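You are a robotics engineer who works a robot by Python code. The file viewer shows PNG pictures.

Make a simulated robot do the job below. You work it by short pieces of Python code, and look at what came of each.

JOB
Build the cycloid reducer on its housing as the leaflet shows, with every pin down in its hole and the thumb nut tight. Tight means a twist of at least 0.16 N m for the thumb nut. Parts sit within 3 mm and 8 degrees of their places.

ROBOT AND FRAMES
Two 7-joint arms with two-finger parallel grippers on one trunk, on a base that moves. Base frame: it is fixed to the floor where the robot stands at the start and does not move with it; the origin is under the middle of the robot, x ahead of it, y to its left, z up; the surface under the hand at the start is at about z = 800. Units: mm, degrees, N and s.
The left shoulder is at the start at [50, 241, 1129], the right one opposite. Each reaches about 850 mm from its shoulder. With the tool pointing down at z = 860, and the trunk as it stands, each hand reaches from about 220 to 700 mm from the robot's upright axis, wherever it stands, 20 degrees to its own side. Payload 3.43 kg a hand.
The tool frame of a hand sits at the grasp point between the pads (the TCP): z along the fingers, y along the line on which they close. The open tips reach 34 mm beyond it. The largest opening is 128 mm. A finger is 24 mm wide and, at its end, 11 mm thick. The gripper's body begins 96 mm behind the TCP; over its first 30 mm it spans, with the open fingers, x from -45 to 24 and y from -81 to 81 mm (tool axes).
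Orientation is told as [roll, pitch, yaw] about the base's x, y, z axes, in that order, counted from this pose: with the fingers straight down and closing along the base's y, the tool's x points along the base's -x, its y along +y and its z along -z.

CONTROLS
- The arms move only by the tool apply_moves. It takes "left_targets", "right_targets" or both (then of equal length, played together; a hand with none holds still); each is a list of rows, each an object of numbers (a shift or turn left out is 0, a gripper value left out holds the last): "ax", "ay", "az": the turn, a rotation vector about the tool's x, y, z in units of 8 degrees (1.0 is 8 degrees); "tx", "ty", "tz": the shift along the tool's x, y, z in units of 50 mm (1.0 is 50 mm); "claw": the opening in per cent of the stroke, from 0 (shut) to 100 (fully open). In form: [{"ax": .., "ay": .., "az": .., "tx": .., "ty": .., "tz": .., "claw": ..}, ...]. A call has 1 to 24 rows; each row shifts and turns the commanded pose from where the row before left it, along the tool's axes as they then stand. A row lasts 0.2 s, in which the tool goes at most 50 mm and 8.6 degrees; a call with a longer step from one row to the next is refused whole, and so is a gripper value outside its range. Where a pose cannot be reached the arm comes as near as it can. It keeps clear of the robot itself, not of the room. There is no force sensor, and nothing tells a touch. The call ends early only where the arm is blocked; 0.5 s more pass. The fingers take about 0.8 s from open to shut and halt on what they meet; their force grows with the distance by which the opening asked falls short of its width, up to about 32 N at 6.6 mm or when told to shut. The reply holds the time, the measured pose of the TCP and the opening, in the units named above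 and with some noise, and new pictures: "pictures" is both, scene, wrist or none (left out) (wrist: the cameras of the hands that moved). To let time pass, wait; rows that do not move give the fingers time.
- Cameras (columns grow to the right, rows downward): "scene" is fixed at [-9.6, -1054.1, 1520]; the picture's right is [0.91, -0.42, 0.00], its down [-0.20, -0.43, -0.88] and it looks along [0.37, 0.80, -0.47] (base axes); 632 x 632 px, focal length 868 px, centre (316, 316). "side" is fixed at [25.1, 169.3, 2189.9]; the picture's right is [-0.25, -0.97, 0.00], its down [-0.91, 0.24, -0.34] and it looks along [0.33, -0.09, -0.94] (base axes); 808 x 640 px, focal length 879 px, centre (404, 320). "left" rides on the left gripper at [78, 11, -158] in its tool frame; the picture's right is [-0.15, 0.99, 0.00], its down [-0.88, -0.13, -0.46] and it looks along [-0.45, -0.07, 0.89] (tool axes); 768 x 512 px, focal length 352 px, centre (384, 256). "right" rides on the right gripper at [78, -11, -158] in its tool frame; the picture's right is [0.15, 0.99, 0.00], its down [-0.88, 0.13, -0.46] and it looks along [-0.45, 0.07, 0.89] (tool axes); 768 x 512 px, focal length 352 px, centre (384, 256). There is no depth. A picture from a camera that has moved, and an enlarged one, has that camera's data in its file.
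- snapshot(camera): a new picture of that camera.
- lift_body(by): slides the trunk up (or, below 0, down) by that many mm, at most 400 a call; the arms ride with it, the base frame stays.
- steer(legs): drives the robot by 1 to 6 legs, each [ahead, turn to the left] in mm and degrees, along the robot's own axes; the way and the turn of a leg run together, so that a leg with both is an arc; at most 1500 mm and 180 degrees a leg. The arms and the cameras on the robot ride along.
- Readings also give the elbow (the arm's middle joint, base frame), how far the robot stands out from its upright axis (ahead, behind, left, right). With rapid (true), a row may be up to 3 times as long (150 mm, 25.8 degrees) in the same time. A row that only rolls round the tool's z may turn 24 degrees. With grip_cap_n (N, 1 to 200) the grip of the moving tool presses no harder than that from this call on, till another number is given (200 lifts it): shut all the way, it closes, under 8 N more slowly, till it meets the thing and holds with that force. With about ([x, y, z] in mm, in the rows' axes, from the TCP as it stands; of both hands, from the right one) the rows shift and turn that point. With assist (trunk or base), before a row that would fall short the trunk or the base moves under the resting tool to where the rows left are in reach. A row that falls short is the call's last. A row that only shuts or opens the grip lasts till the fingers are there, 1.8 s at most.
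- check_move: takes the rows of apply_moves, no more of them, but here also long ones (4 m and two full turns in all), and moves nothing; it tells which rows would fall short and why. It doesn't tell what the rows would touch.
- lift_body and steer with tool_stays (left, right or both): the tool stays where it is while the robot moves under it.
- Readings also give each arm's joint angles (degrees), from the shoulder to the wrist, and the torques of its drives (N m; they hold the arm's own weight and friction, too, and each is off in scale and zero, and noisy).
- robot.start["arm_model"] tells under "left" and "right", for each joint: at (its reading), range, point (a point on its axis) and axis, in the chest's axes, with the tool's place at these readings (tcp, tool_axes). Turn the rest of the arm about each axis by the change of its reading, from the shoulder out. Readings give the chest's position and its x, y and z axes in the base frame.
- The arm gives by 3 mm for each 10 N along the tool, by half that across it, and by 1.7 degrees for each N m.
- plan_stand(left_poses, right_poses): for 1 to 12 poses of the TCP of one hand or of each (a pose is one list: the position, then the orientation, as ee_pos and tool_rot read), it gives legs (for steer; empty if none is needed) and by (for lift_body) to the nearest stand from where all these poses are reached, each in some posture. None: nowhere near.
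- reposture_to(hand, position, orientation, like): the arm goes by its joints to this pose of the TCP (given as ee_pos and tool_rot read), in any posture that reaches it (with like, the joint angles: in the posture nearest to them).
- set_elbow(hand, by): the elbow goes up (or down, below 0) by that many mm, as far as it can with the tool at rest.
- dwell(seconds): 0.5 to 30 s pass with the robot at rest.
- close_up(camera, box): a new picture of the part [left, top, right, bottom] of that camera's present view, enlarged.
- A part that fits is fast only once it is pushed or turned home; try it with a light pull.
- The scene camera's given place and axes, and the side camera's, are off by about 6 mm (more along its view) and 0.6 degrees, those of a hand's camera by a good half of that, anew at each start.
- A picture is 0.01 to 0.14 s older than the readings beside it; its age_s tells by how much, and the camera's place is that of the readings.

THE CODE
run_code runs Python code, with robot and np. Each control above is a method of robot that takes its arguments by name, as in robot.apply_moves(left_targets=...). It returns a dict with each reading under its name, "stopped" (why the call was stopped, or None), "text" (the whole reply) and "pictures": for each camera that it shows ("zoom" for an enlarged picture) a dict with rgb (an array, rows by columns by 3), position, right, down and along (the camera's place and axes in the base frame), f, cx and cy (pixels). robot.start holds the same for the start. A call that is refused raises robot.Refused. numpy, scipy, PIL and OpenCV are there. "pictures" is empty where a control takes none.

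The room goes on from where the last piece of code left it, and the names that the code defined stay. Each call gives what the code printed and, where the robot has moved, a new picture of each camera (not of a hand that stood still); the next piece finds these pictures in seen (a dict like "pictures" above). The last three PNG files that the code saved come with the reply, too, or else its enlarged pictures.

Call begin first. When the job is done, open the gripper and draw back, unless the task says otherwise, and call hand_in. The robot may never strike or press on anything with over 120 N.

Request:
begin()

```text
The code runs in /workdir/runs/start0.
time: 0.0
left_ee_pos: [252.0, 273.4, 1208.9]
left_tool_rot: [0.0, -0.1, 0.1]
left_opening: 128.0
left_joint angles: [9.4, 134.3, 35.1, 111.5, -30.0, 104.4, -139.0]
left_joint torques: [2.92, 5.11, 2.69, -4.48, -0.02, 0.02, -0.01]
left_elbow: [27.4, 456.2, 1351.7]
right_ee_pos: [372.4, -25.1, 1138.8]
right_tool_rot: [0.1, 0.1, -0.1]
right_opening: 128.0
right_joint angles: [113.5, 14.0, -72.3, 90.1, -65.4, 111.6, -95.3]
right_joint torques: [12.05, 1.55, 5.08, -1.64, 0.13, -0.02, 0.0]
right_elbow: [329.4, -296.6, 1255.6]
trunk travel left (down, up): [-300.0, 101.0]
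robot x, y, heading: [2.8, -0.3, 0.1]
stands out: [417.0, 280.0, 530.0, 361.0]
chest position: [1.0, 1.0, 1128.8]
chest axes: [[1.0, 0.0, 0.0], [0.0, 1.0, 0.0], [0.0, 0.0, 1.0]]
at 0 s; pictures: scene, right, left, side
```

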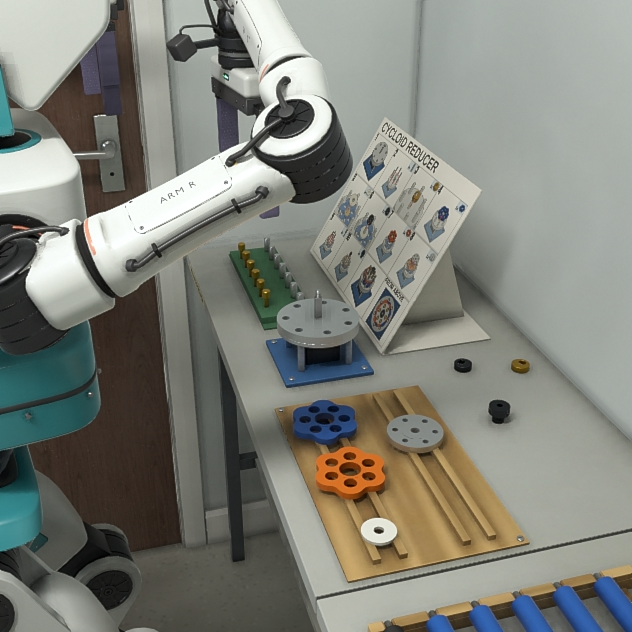

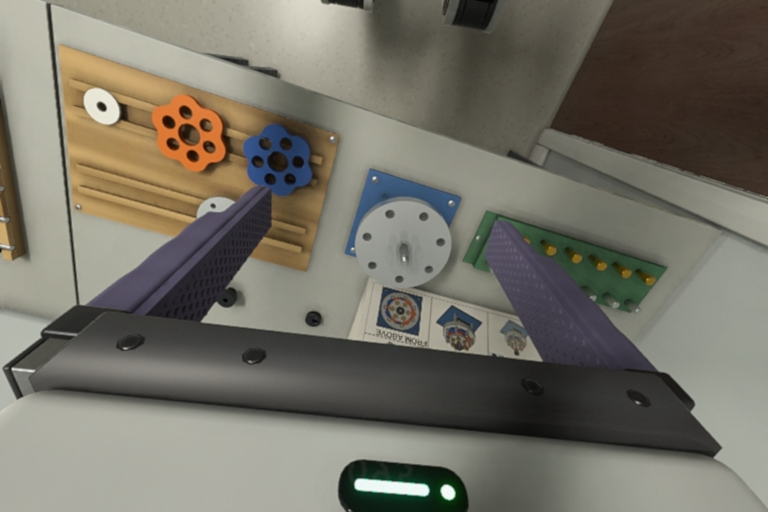

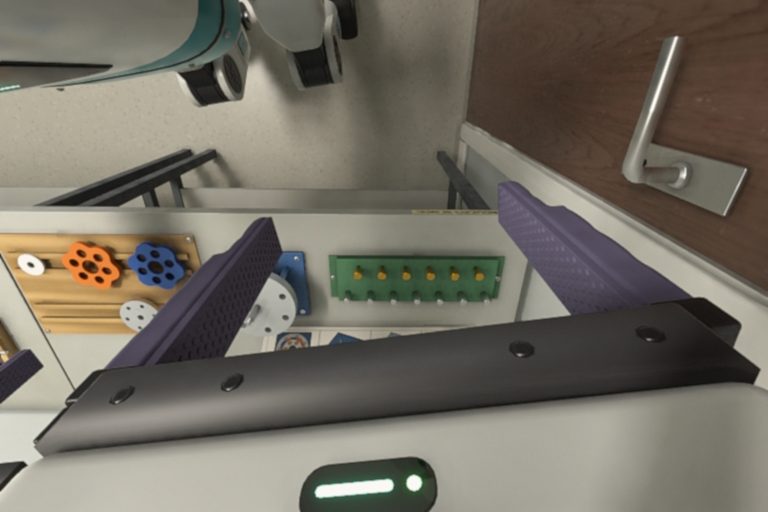

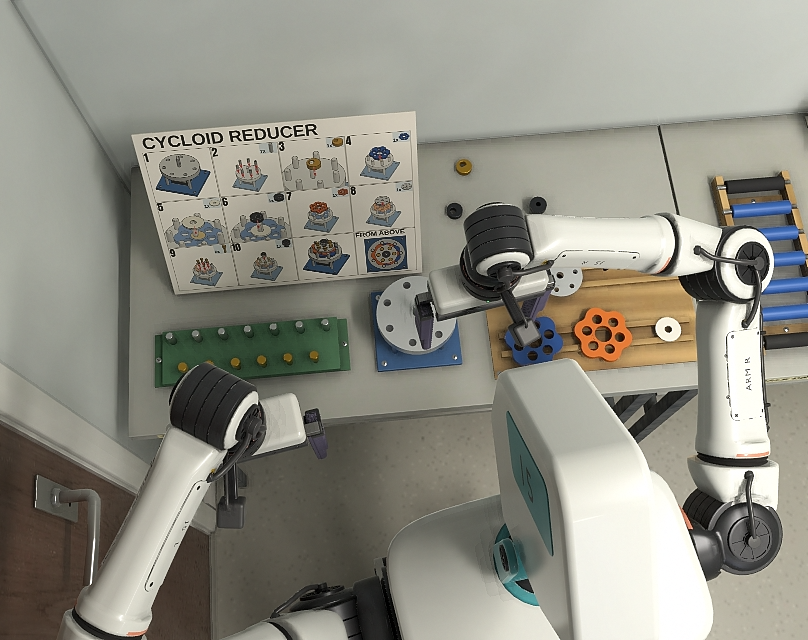

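```python
from PIL import Image
import json
def save(p,name,scale=1):
    im=Image.fromarray(p['rgb'])
    if scale!=1: im=im.resize((int(im.width*scale),int(im.height*scale)),Image.LANCZOS)
    im.save(name)
r=robot.close_up(camera='side',box=[130,105,430,305])
print(r['text'])
print({k:(v.shape if k=='rgb' else v) for k,v in r['pictures']['zoom'].items()})
print(robot.start.keys())
print(json.dumps(robot.start['arm_model'],default=str))
```

```text
2.69 times; it has an f, cx and cy of its own
{'position': array([  25.1,  169.3, 2189.9]), 'right': array([-0.251, -0.968,  0.   ]), 'down': array([-0.9106,  0.2361, -0.3393]), 'along': array([ 0.3285, -0.0852, -0.9407]), 'f': 2368.0, 'cx': 738.0, 'cy': 629.7, 'age_s': 0.09, 'rgb': (640, 808, 3)}
dict_keys(['stopped', 'text', 'time', 'left_ee_pos', 'left_tool_rot', 'left_opening', 'left_joint angles', 'left_joint torques', 'left_elbow', 'right_ee_pos', 'right_tool_rot', 'right_opening', 'right_joint angles', 'right_joint torques', 'right_elbow', 'trunk travel left (down, up)', 'robot x, y, heading', 'stands out', 'chest position', 'chest axes', 'pictures', 'arm_model'])
{"left": {"at": [9.42, 134.25, 35.11, 111.46, -30.02, 104.43, -138.95], "range": [[-66.0, 170.0], [-23.0, 147.0], [-147.0, 147.0], [2.0, 144.0], [-164.0, 164.0], [-115.0, 115.0], [-172.0, 172.0]], "point": [[50.0, 176.8, 0.0], [50.0, 241.2, 0.0], [39.4, 307.8, 64.0], [29.4, 455.2, 224.2], [102.8, 404.6, 265.1], [251.7, 274.9, 316.3], [251.8, 274.8, 261.3]], "axis": [[0.0, -1.0, 0.0], [0.9865, 0.0, 0.1637], [0.1142, -0.7163, -0.6884], [0.6634, 0.5708, -0.4839], [-0.7301, 0.6356, -0.251], [0.6566, 0.7543, 0.0004], [-0.0017, 0.001, 1.0]], "slides": [false, false, false, false, false, false, false], "tcp": [252.1, 274.7, 80.3], "tool_axes": [[-1.0, -0.0002, -0.0017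], [-0.0002, 1.0, -0.001], [0.0017, -0.001, -1.0]]}, "right": {"at": [113.46, 13.96, -72.29, 90.15, -65.37, 111.62, -95.35], "range": [[-66.0, 170.0], [-23.0, 147.0], [-147.0, 147.0], [2.0, 144.0], [-164.0, 164.0], [-115.0, 115.0], [-172.0, 172.0]], "point": [[50.0, -176.7, 0.0], [50.0, -241.1, 0.0], [132.8, -263.6, 35.9], [327.8, -297.4, 127.2], [354.0, -213.4, 170.4], [371.8, -24.7, 245.8], [371.8, -24.6, 190.8]], "axis": [[0.0, -1.0, 0.0], [0.3981, 0.0, -0.9173], [0.8903, -0.2412, 0.3864], [-0.4466, -0.2952, 0.8447], [0.0874, 0.9251, 0.3695], [-0.9956, 0.0941, -0.0001], [0.0002, 0.0011, -1.0]], "slides": [false, false, false, false, false, false, false], "tcp": [371.8, -24.4, 9.8], "tool_axes": [[-1.0, 0.0009, -0.0002], [0.0009, 1.0, 0.0011], [0.0002, 0.0011, -1.0]]}}
at 0 s; pictures: 002_zoom.png
```

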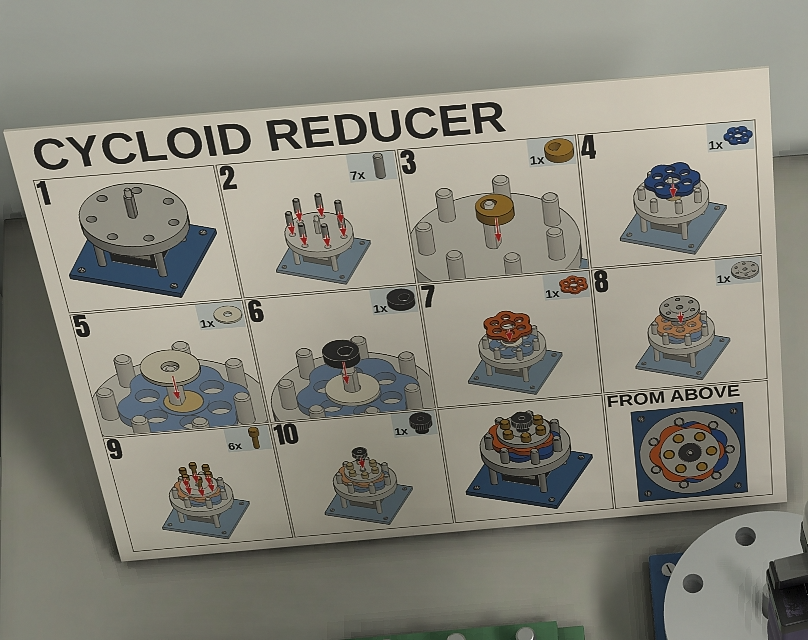

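```python
for i,b in enumerate([[135,135,285,235],[270,130,420,230],[150,210,300,310]]):
    r=robot.close_up(camera='side',box=b)
    save(r['pictures']['zoom'],f'z{i}.png',1.5)
```

```text
at 0 s; pictures: z0.png, z1.png, z2.png
```

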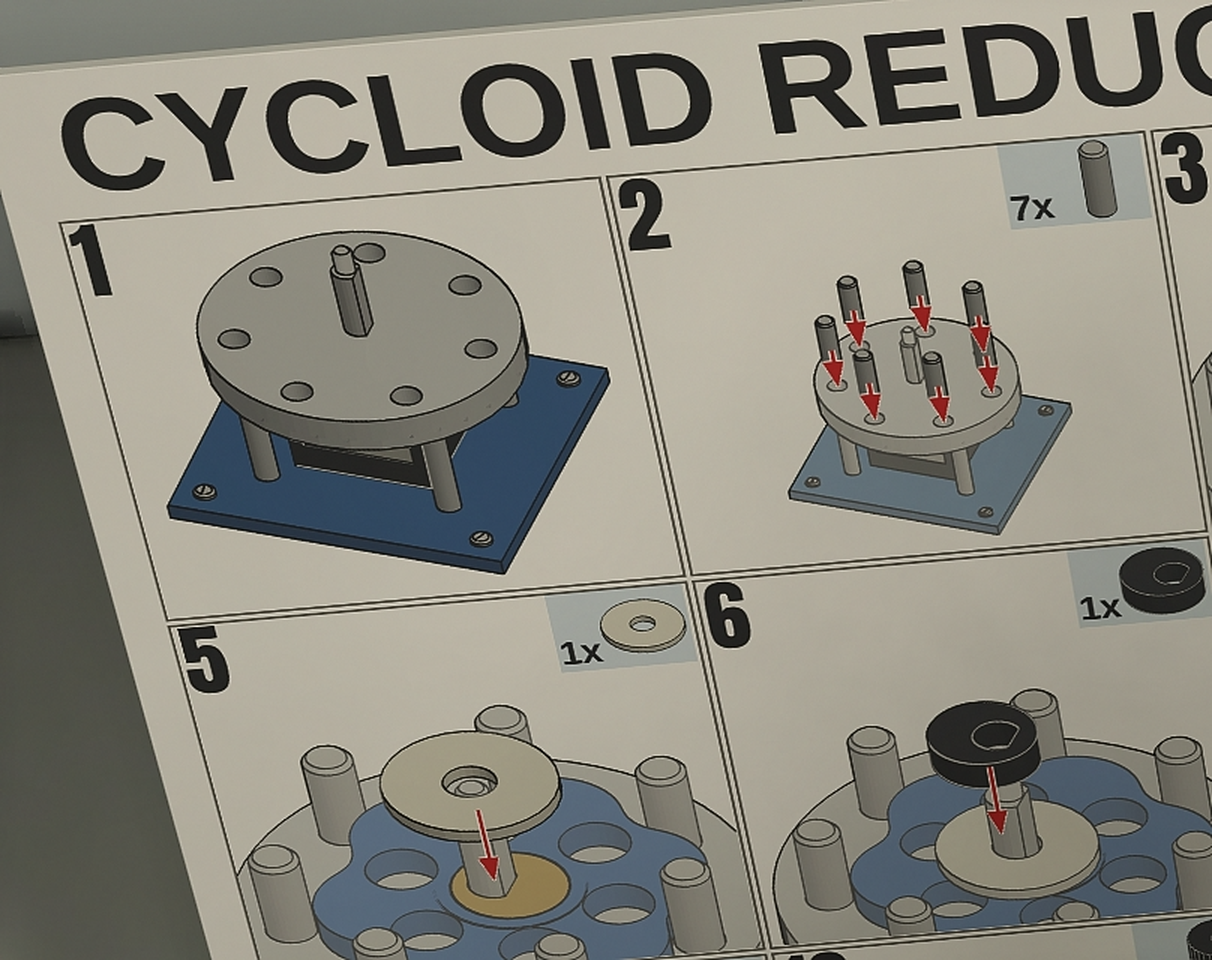

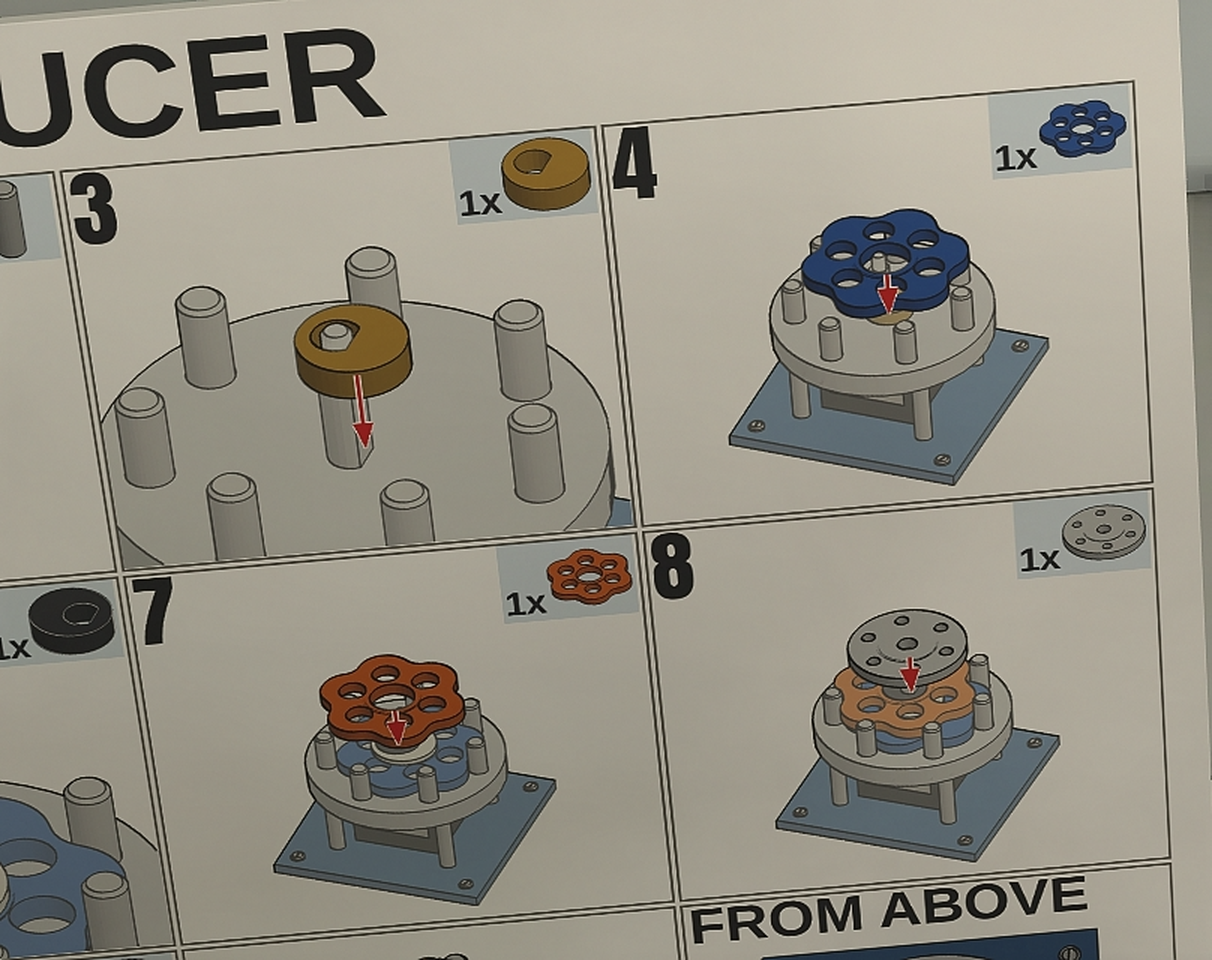

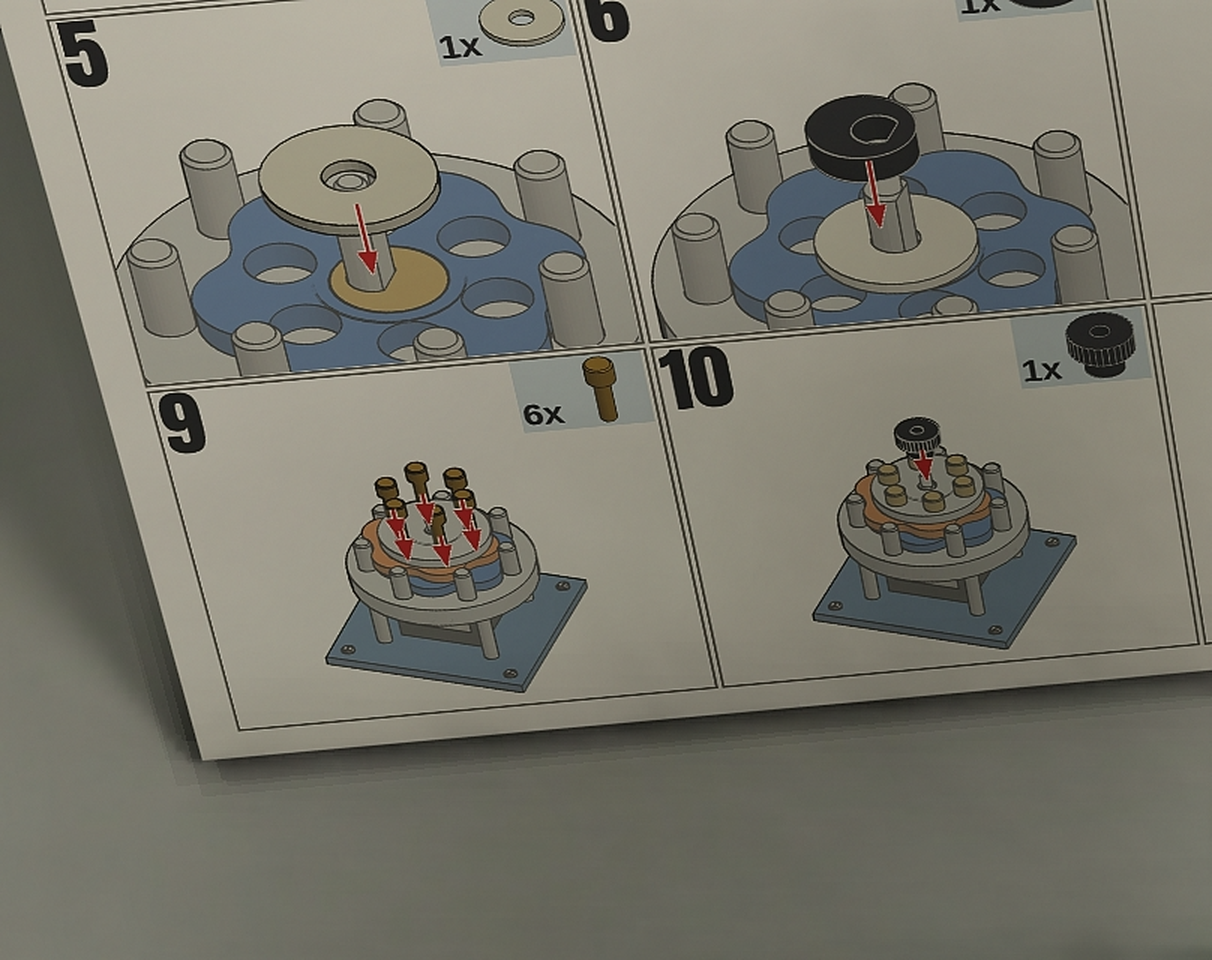

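```python
for i,(c,b) in enumerate([('side',[295,200,425,300]),('scene',[220,215,400,395]),('scene',[400,320,560,480])]):
    r=robot.close_up(camera=c,box=b)
    save(r['pictures']['zoom'],f'z{i}.png',1.5)
```

```text
at 0 s; pictures: z0.png, z1.png, z2.png
```

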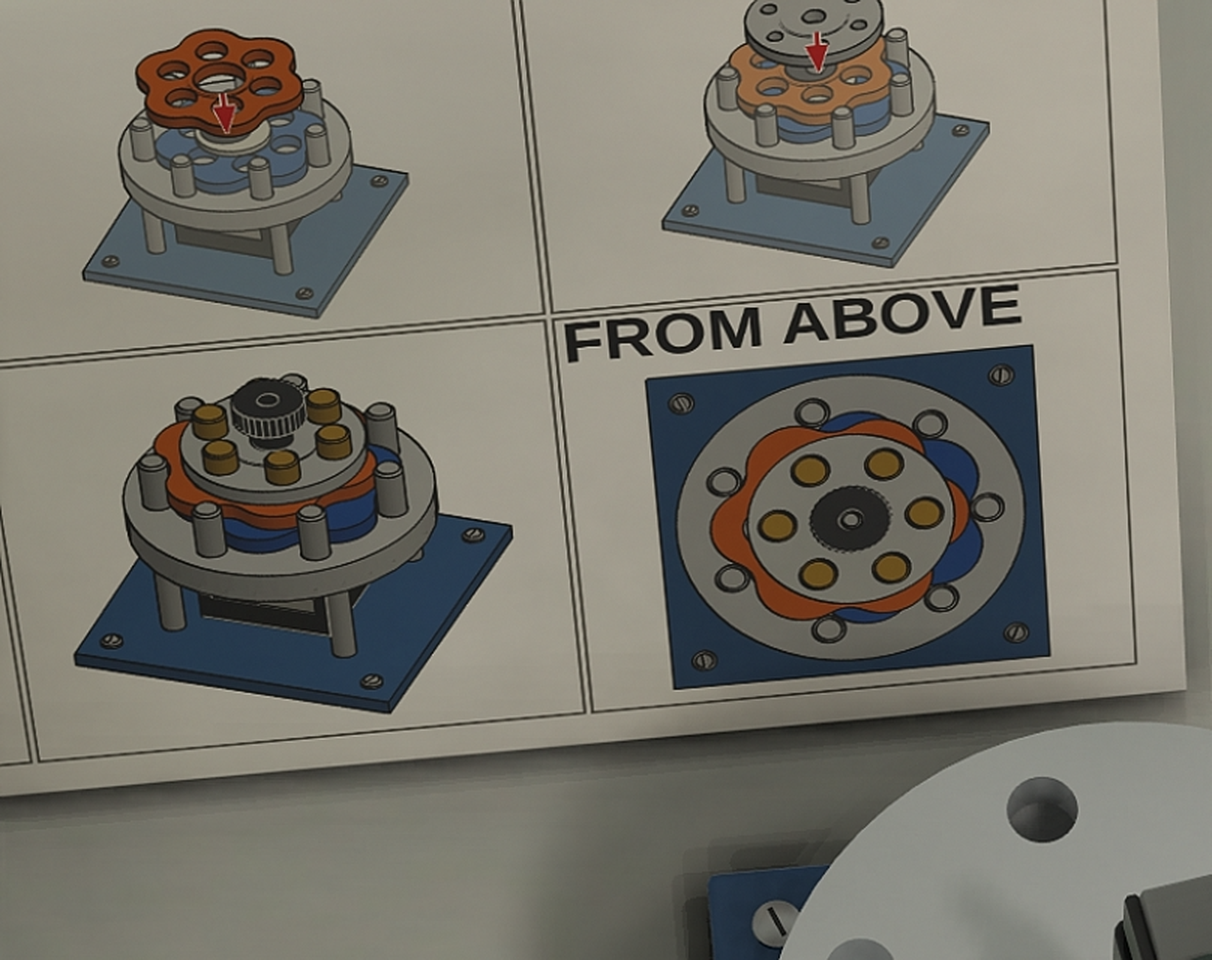

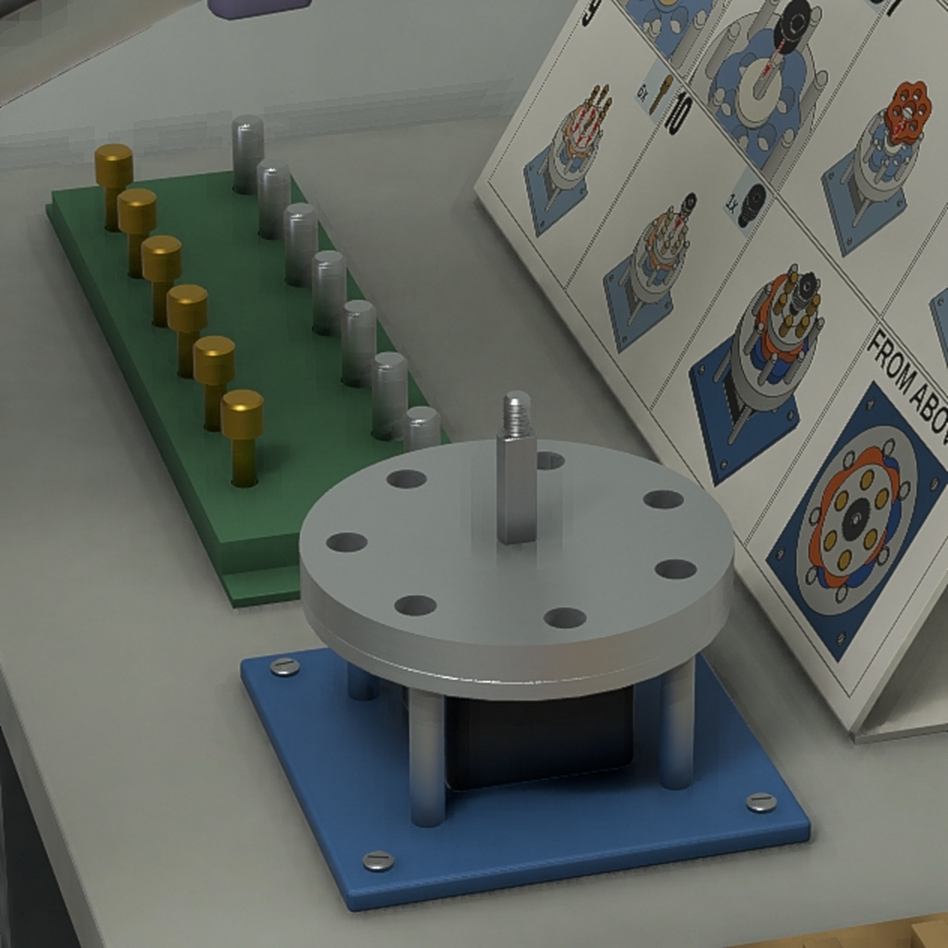

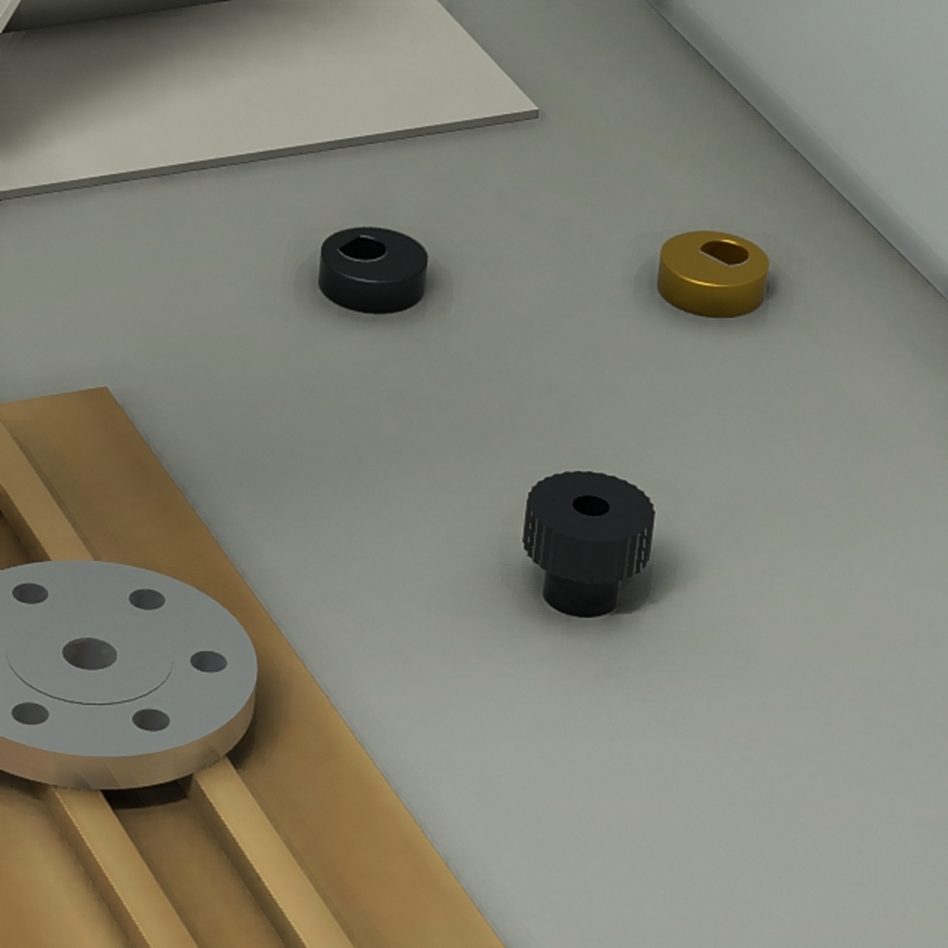

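```python
for i,(c,b) in enumerate([('scene',[270,380,470,580]),('right',[320,160,500,300]),('side',[480,250,700,400])]):
    r=robot.close_up(camera=c,box=b)
    save(r['pictures']['zoom'],f'z{i}.png',1.5)
for k,v in robot.start['pictures'].items():
    print(k,{a:(b.shape if a=='rgb' else b) for a,b in v.items()})
import os; print(os.listdir('.'))
```

```text
scene {'position': array([   -9.6, -1054.1,  1520. ]), 'right': array([ 0.9065, -0.4222,  0.    ]), 'down': array([-0.1985, -0.4263, -0.8826]), 'along': array([ 0.3726,  0.8001, -0.4702]), 'f': 868.2, 'cx': 316.0, 'cy': 316.0, 'age_s': 0.092, 'rgb': (632, 632, 3)}
right {'position': array([ 294.7,  -36.5, 1299.6]), 'right': array([-0.1453,  0.9894,  0.0011]), 'down': array([0.8806, 0.1287, 0.456 ]), 'along': array([ 0.451 ,  0.0673, -0.8899]), 'f': 351.9, 'cx': 384.0, 'cy': 256.0, 'age_s': 0.092, 'rgb': (512, 768, 3)}
left {'position': array([ 172.9,  287.4, 1366.6]), 'right': array([ 0.1444,  0.9896, -0.0016]), 'down': array([ 0.8804, -0.1277,  0.4568]), 'along': array([ 0.4518, -0.0674, -0.8896]), 'f': 351.9, 'cx': 384.0, 'cy': 256.0, 'age_s': 0.099, 'rgb': (512, 768, 3)}
side {'position': array([  25.1,  169.3, 2189.9]), 'right': array([-0.251, -0.968,  0.   ]), 'down': array([-0.9106,  0.2361, -0.3393]), 'along': array([ 0.3285, -0.0852, -0.9407]), 'f': 879.2, 'cx': 404.0, 'cy': 320.0, 'age_s': 0.09, 'rgb': (640, 808, 3)}
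['now.json', '.link', '.new', '.mark', 'z0.png', '.shown', 'z1.png', 'printed.txt', 'pics', 'z2.png']
at 0 s; pictures: z0.png, z1.png, z2.png
```

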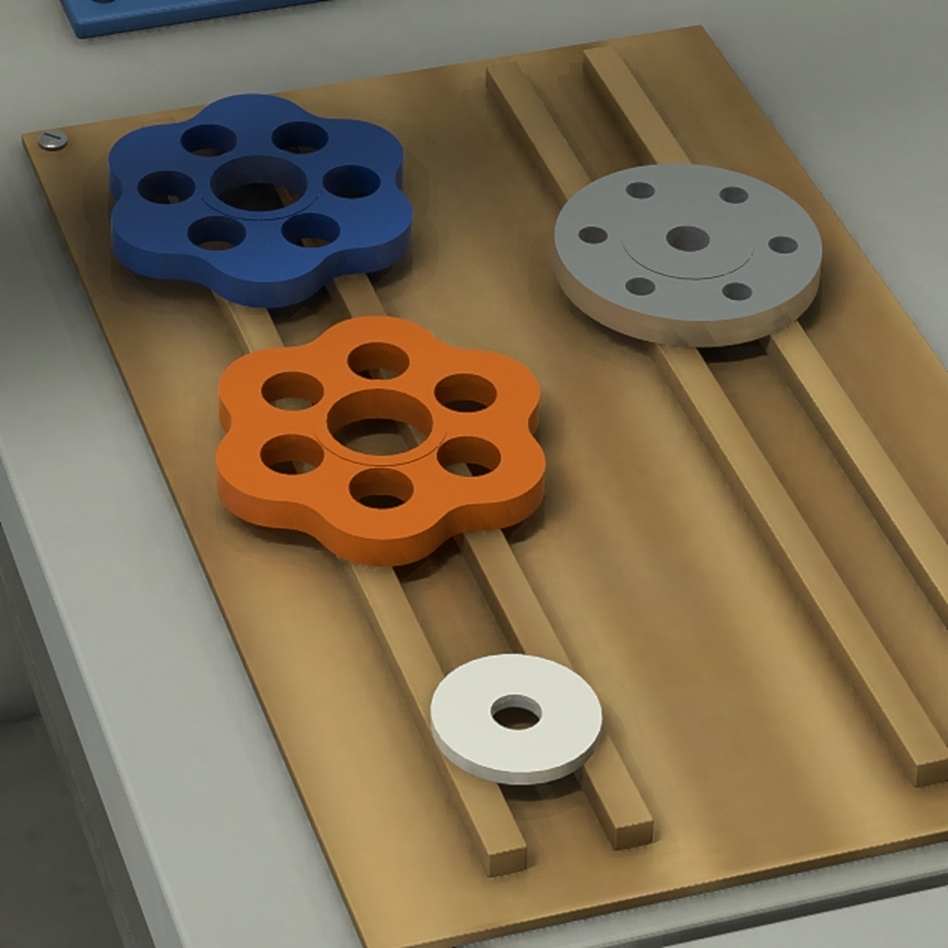

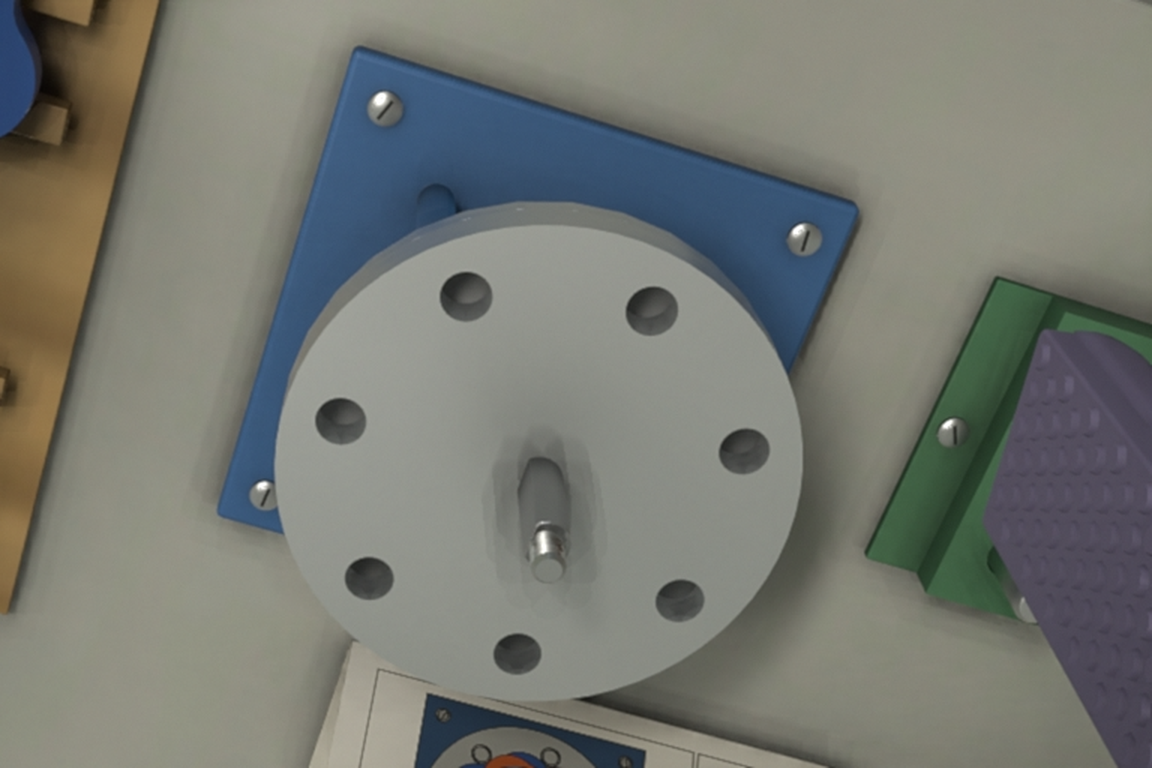

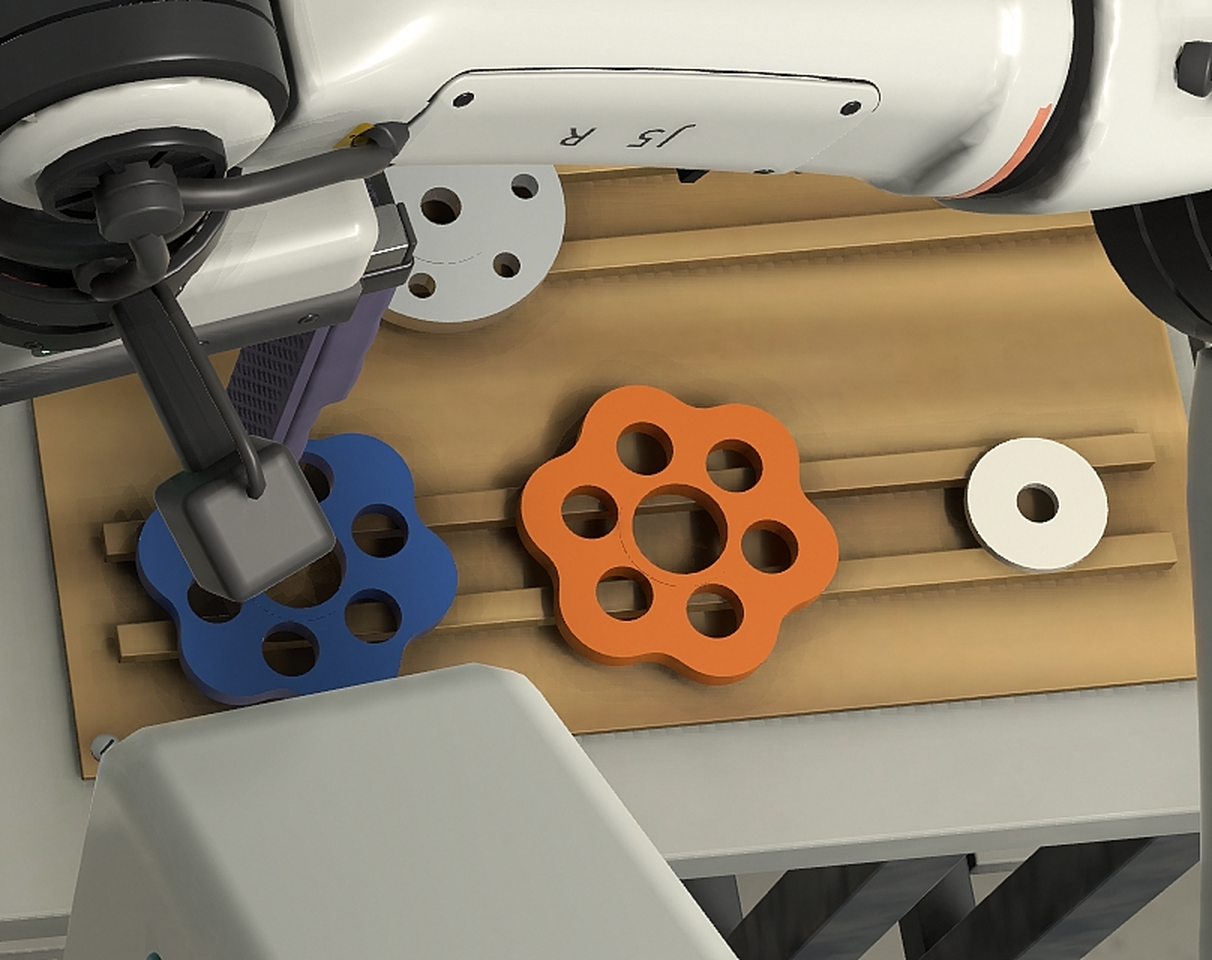

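```python
lib = r'''
import numpy as np, cv2, time, pickle
from PIL import Image, ImageDraw
from scipy.spatial.transform import Rotation as Rot
from scipy.optimize import least_squares
np.set_printoptions(precision=2,suppress=True,linewidth=160)
R0=np.diag([-1.,1,-1])
def rpy2R(rpy): return Rot.from_euler('xyz',rpy,degrees=True).as_matrix()@R0
def R2rpy(R): return Rot.from_matrix(R@R0.T).as_euler('xyz',degrees=True)
def save(p,name,scale=1):
    im=Image.fromarray(p['rgb'] if isinstance(p,dict) else p)
    if scale!=1: im=im.resize((int(im.width*scale),int(im.height*scale)),Image.LANCZOS)
    im.save(name)
def camR(p): return np.array([p['right'],p['down'],p['along']]).T
def ray(p,uv):
    d=camR(p)@np.array([(uv[0]-p['cx'])/p['f'],(uv[1]-p['cy'])/p['f'],1.]); return np.array(p['position'],float),d/np.linalg.norm(d)
def proj(p,X):
    X=np.asarray(X,float); q=(X-p['position'])@camR(p)
    return np.stack([p['cx']+p['f']*q[...,0]/q[...,2],p['cy']+p['f']*q[...,1]/q[...,2]],-1)
def onz(p,uv,z):
    o,d=ray(p,uv); return o+d*(z-o[2])/d[2]
def tri(obs):
    A=np.zeros((3,3));b=np.zeros(3)
    for p,uv in obs:
        o,d=ray(p,uv);M=np.eye(3)-np.outer(d,d);A+=M;b+=M@o
    X=np.linalg.solve(A,b)
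    return X,[float(np.linalg.norm(np.cross(X-ray(p,uv)[0],ray(p,uv)[1]))) for p,uv in obs]
'''
open('lib.py','w').write(lib); exec(lib)
P=robot.start['pictures']
sc,sd,rc,lc=P['scene'],P['side'],P['right'],P['left']
def T(n,obs):
    X,e=tri(obs); print(n,X,np.round(e,1))
T('shaft top',[(sc,(318,290.5)),(rc,(405.6,258.5))])
T('shaft base',[(sc,(318,317)),(rc,(405,243))])
T('blue',[(sc,(324.5,419)),(rc,(277.5,161))])
T('orange',[(sc,(350,469)),(rc,(189,135)),(sd,(603,333))])
T('washer',[(sc,(379,530)),(rc,(102,106)),(sd,(668,329))])
T('black cam',[(sc,(463,363)),(rc,(313,319)),(sd,(454,210))])
T('gold cam',[(sc,(520,363.5)),(sd,(463,165))])
T('nut',[(sc,(499.5,405.5)),(rc,(227,298)),(sd,(538,203))])
T('gold pin1',[(sc,(266,290.5)),(sd,(314.5,355)),(lc,(358,276))])
T('gold pin6',[(sc,(241.5,243.5)),(sd,(183,368)),(lc,(480,277))])
T('steel pin1',[(sc,(300,293.5)),(sd,(325,321)),(lc,(347,300))])
T('steel pin7',[(sc,(267,238)),(sd,(169,334)),(lc,(487,301))])
T('leaflet br',[(sc,(382,354)),(sd,(422,273)),(rc,(376,260.5+19))])
T('leaflet tr',[(sc,(482,190)),(sd,(416,112))])
T('leaflet tl',[(sc,(386,118)),(sd,(132,134))])
T('leaflet bl',[(sc,(310,251)),(sd,(175,294))])
T('base corner',[(sc,(287,386)),(rc,(376,167+2)),(sd,(463,365))])
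```

```text
shaft top [486.67  16.22 932.32] [5.7 5.7]
shaft base [487.65  18.17 885.87] [5.5 5.5]
blue [ 416.5  -160.81  830.68] [2.7 2.7]
orange [ 399.42 -269.36  827.33] [3.9 4.  5.3]
washer [ 381.51 -377.48  820.55] [4.9 3.7 5.3]
black cam [683.41 -97.21 813.97] [6.8 6.8 6.6]
gold cam [ 767.7  -132.2   813.38] [4.4 4.4]
nut [ 650.95 -236.47  829.19] [6.5 6.3 4.2]
gold pin1 [472.31 199.6  851.77] [7.2 2.2 5.8]
gold pin6 [504.09 405.63 852.67] [8.3 3.1 6.3]
steel pin1 [523.76 170.58 847.27] [7.5 1.8 8.2]
steel pin7 [563.95 419.08 847.11] [7.9 2.5 9.9]
leaflet br [588.44  -7.41 808.17] [6.2 5.7 1.5]
leaflet tr [ 734.79  -33.92 1070.84] [6. 6.]
leaflet tl [ 801.29  379.83 1071.42] [4.7 4.7]
leaflet bl [652.41 405.29 812.55] [4.3 4.3]
base corner [412.08 -30.7  808.78] [6.4 1.6 4.8]
at 0 s; pictures: none, as the robot has not moved
```

```python
r=robot.snapshot(camera='right'); print(r.keys()); print(r['text'])
rs=[robot.dwell(seconds=0.5) for i in range(12)]
print(rs[0]['text'])
for k in ['left_ee_pos','left_tool_rot','right_ee_pos','right_tool_rot','right_joint angles','right_joint torques','right_opening','chest position','robot x, y, heading']:
    a=np.array([x[k] for x in rs]); print(k,a.mean(0),a.std(0))
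print(rs[0]['right_ee_pos'],rs[0]['right_joint angles'],rs[0]['chest axes'])
for i in range(4):
    p=robot.snapshot(camera='right')['pictures']['right']; print(p['position'],p['right'].tolist(),p['along'].tolist())
```

```text
dict_keys(['stopped', 'text', 'taken', 'pictures'])
taken
time: 0.5
left_ee_pos: [252.0, 273.4, 1208.9]
left_tool_rot: [0.0, -0.1, 0.1]
left_opening: 128.0
left_joint angles: [9.4, 134.2, 35.1, 111.5, -30.0, 104.4, -139.0]
left_joint torques: [3.01, 4.79, 2.77, -4.29, -0.02, 0.03, 0.0]
left_elbow: [27.4, 456.2, 1351.7]
right_ee_pos: [372.5, -25.1, 1138.9]
right_tool_rot: [0.1, 0.1, -0.1]
right_opening: 128.0
right_joint angles: [113.5, 14.0, -72.3, 90.1, -65.4, 111.6, -95.3]
right_joint torques: [11.83, 1.59, 4.83, -1.42, 0.13, 0.03, -0.01]
right_elbow: [329.4, -296.6, 1255.6]
trunk travel left (down, up): [-300.0, 101.0]
robot x, y, heading: [2.8, -0.3, 0.1]
stands out: [417.0, 280.0, 530.0, 361.0]
chest position: [1.0, 1.0, 1128.9]
chest axes: [[1.0, 0.0, 0.0], [0.0, 1.0, 0.0], [0.0, 0.0, 1.0]]
left_ee_pos [ 252.   273.4 1208.9] [0. 0. 0.]
left_tool_rot [ 0.  -0.1  0.1] [0. 0. 0.]
right_ee_pos [ 372.41  -25.1  1138.82] [0.03 0.   0.04]
right_tool_rot [ 0.1  0.1 -0.1] [0. 0. 0.]
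right_joint angles [113.5  14.  -72.3  90.1 -65.4 111.6 -95.3] [0. 0. 0. 0. 0. 0. 0.]
right_joint torques [12.09  1.57  5.09 -1.7   0.13  0.04  0.  ] [0.2  0.17 0.14 0.21 0.03 0.03 0.03]
right_opening 128.0 0.0
chest position [   1.      1.   1128.85] [0.   0.   0.05]
robot x, y, heading [ 2.8 -0.3  0.1] [0. 0. 0.]
[372.5, -25.1, 1138.9] [113.5, 14.0, -72.3, 90.1, -65.4, 111.6, -95.3] [[1.0, 0.0, 0.0], [0.0, 1.0, 0.0], [0.0, 0.0, 1.0]]
[ 294.7  -36.5 1299.6] [-0.1453, 0.9894, 0.0011] [0.451, 0.0673, -0.8899]
[ 294.7  -36.5 1299.6] [-0.1453, 0.9894, 0.0011] [0.451, 0.0673, -0.8899]
[ 294.7  -36.5 1299.6] [-0.1453, 0.9894, 0.0011] [0.451, 0.0673, -0.8899]
[ 294.7  -36.5 1299.6] [-0.1453, 0.9894, 0.0011] [0.451, 0.0673, -0.8899]
at 6 s; pictures: scene, side
```

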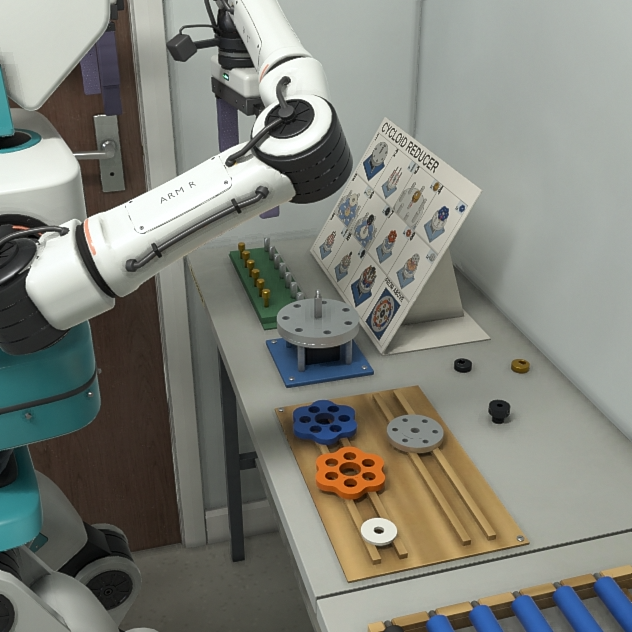

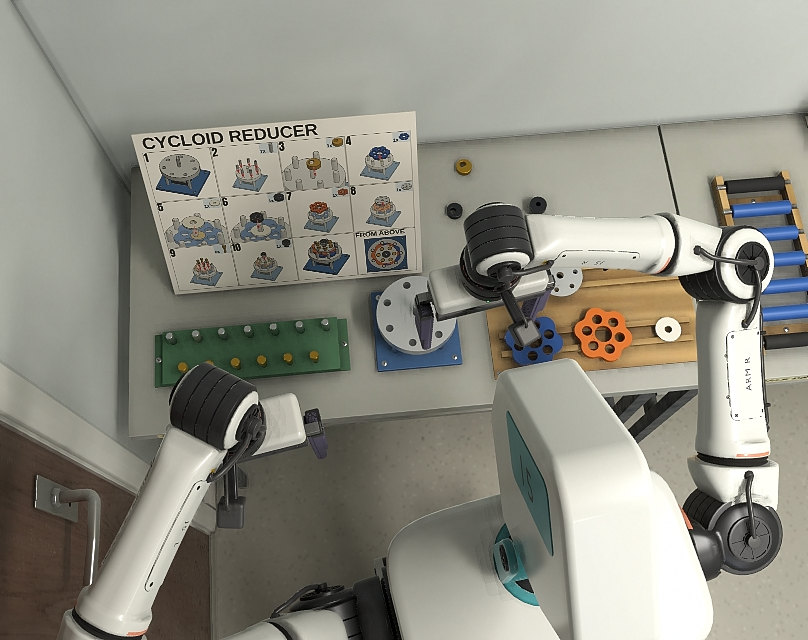

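```python
lib2 = r'''
class St: pass
if 'G' not in globals():
    G=St(); G.S=None; G.cmd={}; G.log=[]
def upd(r):
    if 'left_ee_pos' in r: G.S=r
    return r
def pose(h,r=None):
    r=r or G.S
    return np.array(r[h+'_ee_pos'],float),rpy2R(r[h+'_tool_rot'])
def Rd(yaw,pitch=0,roll=0): return rpy2R([roll,pitch,yaw])
def mkrows(p0,Ra,p1,Rb,step=45,rstep=8,n=None):
    rv=Rot.from_matrix(Ra.T@Rb).as_rotvec()
    ang=np.degrees(np.linalg.norm(rv))
    if n is None: n=int(max(1,np.ceil(np.linalg.norm(p1-p0)/step-1e-9),np.ceil(ang/rstep-1e-9)))
    rows=[];Rc=Ra.copy()
    for i in range(n):
        t=Rc.T@(p1-p0)/n/50; a=np.degrees(rv)/n/8
        rows.append(dict(tx=float(t[0]),ty=float(t[1]),tz=float(t[2]),ax=float(a[0]),ay=float(a[1]),az=float(a[2])))
        Rc=Rc@Rot.from_rotvec(rv/n).as_matrix()
    return rows
def play(h,rows,**kw):
    r=None
    for i in range(0,len(rows),24):
        r=upd(robot.apply_moves(**{h+'_targets':rows[i:i+24]},**kw))
        if r['stopped']: print('STOPPED',r['stopped']); break
    return r
def show(h):
    s=G.S
    print(h,'t',s['time'],'pos',s[h+'_ee_pos'],'rot',s[h+'_tool_rot'],'open',s[h+'_opening'],'q',s[h+'_joint angles'],'chest',s['chest position'])
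def chk(h,pos,R):
    p0,Ra=pose(h)
    rows=mkrows(p0,Ra,np.array(pos,float),R,n=12)
    r=robot.check_move(**{h+'_targets':rows}); return r['text']
'''
open('lib2.py','w').write(lib2); exec(lib2)
upd(rs[-1])
p0,Ra=pose('right')
print(chk('right',[440,0,1060],Rd(0)))
r=play('right',mkrows(p0,Ra,np.array([440,0,1060.]),Rd(0)))
print(r['text'])
for i in range(3):
    r=play('right',[{}]); show('right')
p=robot.snapshot(camera='right')['pictures']['right']
pp,RR=pose('right'); print(RR.T@(p['position']-pp)); print(RR.T@camR(p))
pp,RR=pose('right',robot.start); print(RR.T@(rc['position']-pp)); print(RR.T@camR(rc))
```

```text
every row is in reach
time: 7.2
left_ee_pos: [251.8, 273.4, 1209.0]
left_tool_rot: [0.1, -0.1, 0.1]
left_opening: 128.0
left_joint angles: [9.4, 134.2, 35.1, 111.6, -30.1, 104.3, -138.9]
left_joint torques: [3.09, 4.94, 2.65, -4.47, 0.01, 0.01, -0.02]
left_elbow: [30.0, 455.7, 1354.0]
right_ee_pos: [438.9, 2.2, 1058.8]
right_tool_rot: [0.0, 0.2, 0.0]
right_opening: 128.0
right_joint angles: [109.7, 10.1, -85.6, 81.6, -71.5, 100.3, -106.0]
right_joint torques: [13.62, 1.9, 5.65, -1.09, 0.06, -0.06, 0.08]
right_elbow: [343.3, -277.9, 1236.5]
right joints allow a turn about the tool's z of: [310.0, -60.0]
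trunk travel left (down, up): [-300.0, 101.0]
robot x, y, heading: [2.8, -0.3, 0.1]
stands out: [484.0, 280.0, 530.0, 335.0]
chest position: [-0.7, -0.4, 1130.2]
chest axes: [[1.0, 0.0, 0.0002], [0.0, 1.0, 0.0], [-0.0002, 0.0, 1.0]]
right t 7.4 pos [438.9, 2.1, 1058.9] rot [0.0, 0.1, 0.0] open 128.0 q [109.8, 10.2, -85.6, 81.9, -71.6, 100.2, -105.9] chest [-0.4, -0.3, 1130.2]
right t 7.7 pos [438.7, 2.1, 1059.2] rot [0.1, 0.1, 0.0] open 128.0 q [109.8, 10.3, -85.6, 81.9, -71.6, 100.2, -105.8] chest [-0.5, -0.4, 1130.2]
right t 8.0 pos [438.7, 2.1, 1059.3] rot [0.1, 0.1, 0.0] open 128.0 q [109.8, 10.3, -85.6, 81.9, -71.6, 100.2, -105.8] chest [-0.5, -0.4, 1130.2]
[  77.98  -11.72 -159.88]
[[ 0.15 -0.88 -0.45]
 [ 0.99  0.13  0.07]
 [ 0.   -0.46  0.89]]
[  77.96  -11.26 -160.68]
[[ 0.15 -0.88 -0.45]
 [ 0.99  0.13  0.07]
 [ 0.   -0.46  0.89]]
at 8 s; pictures: scene, right, side
```

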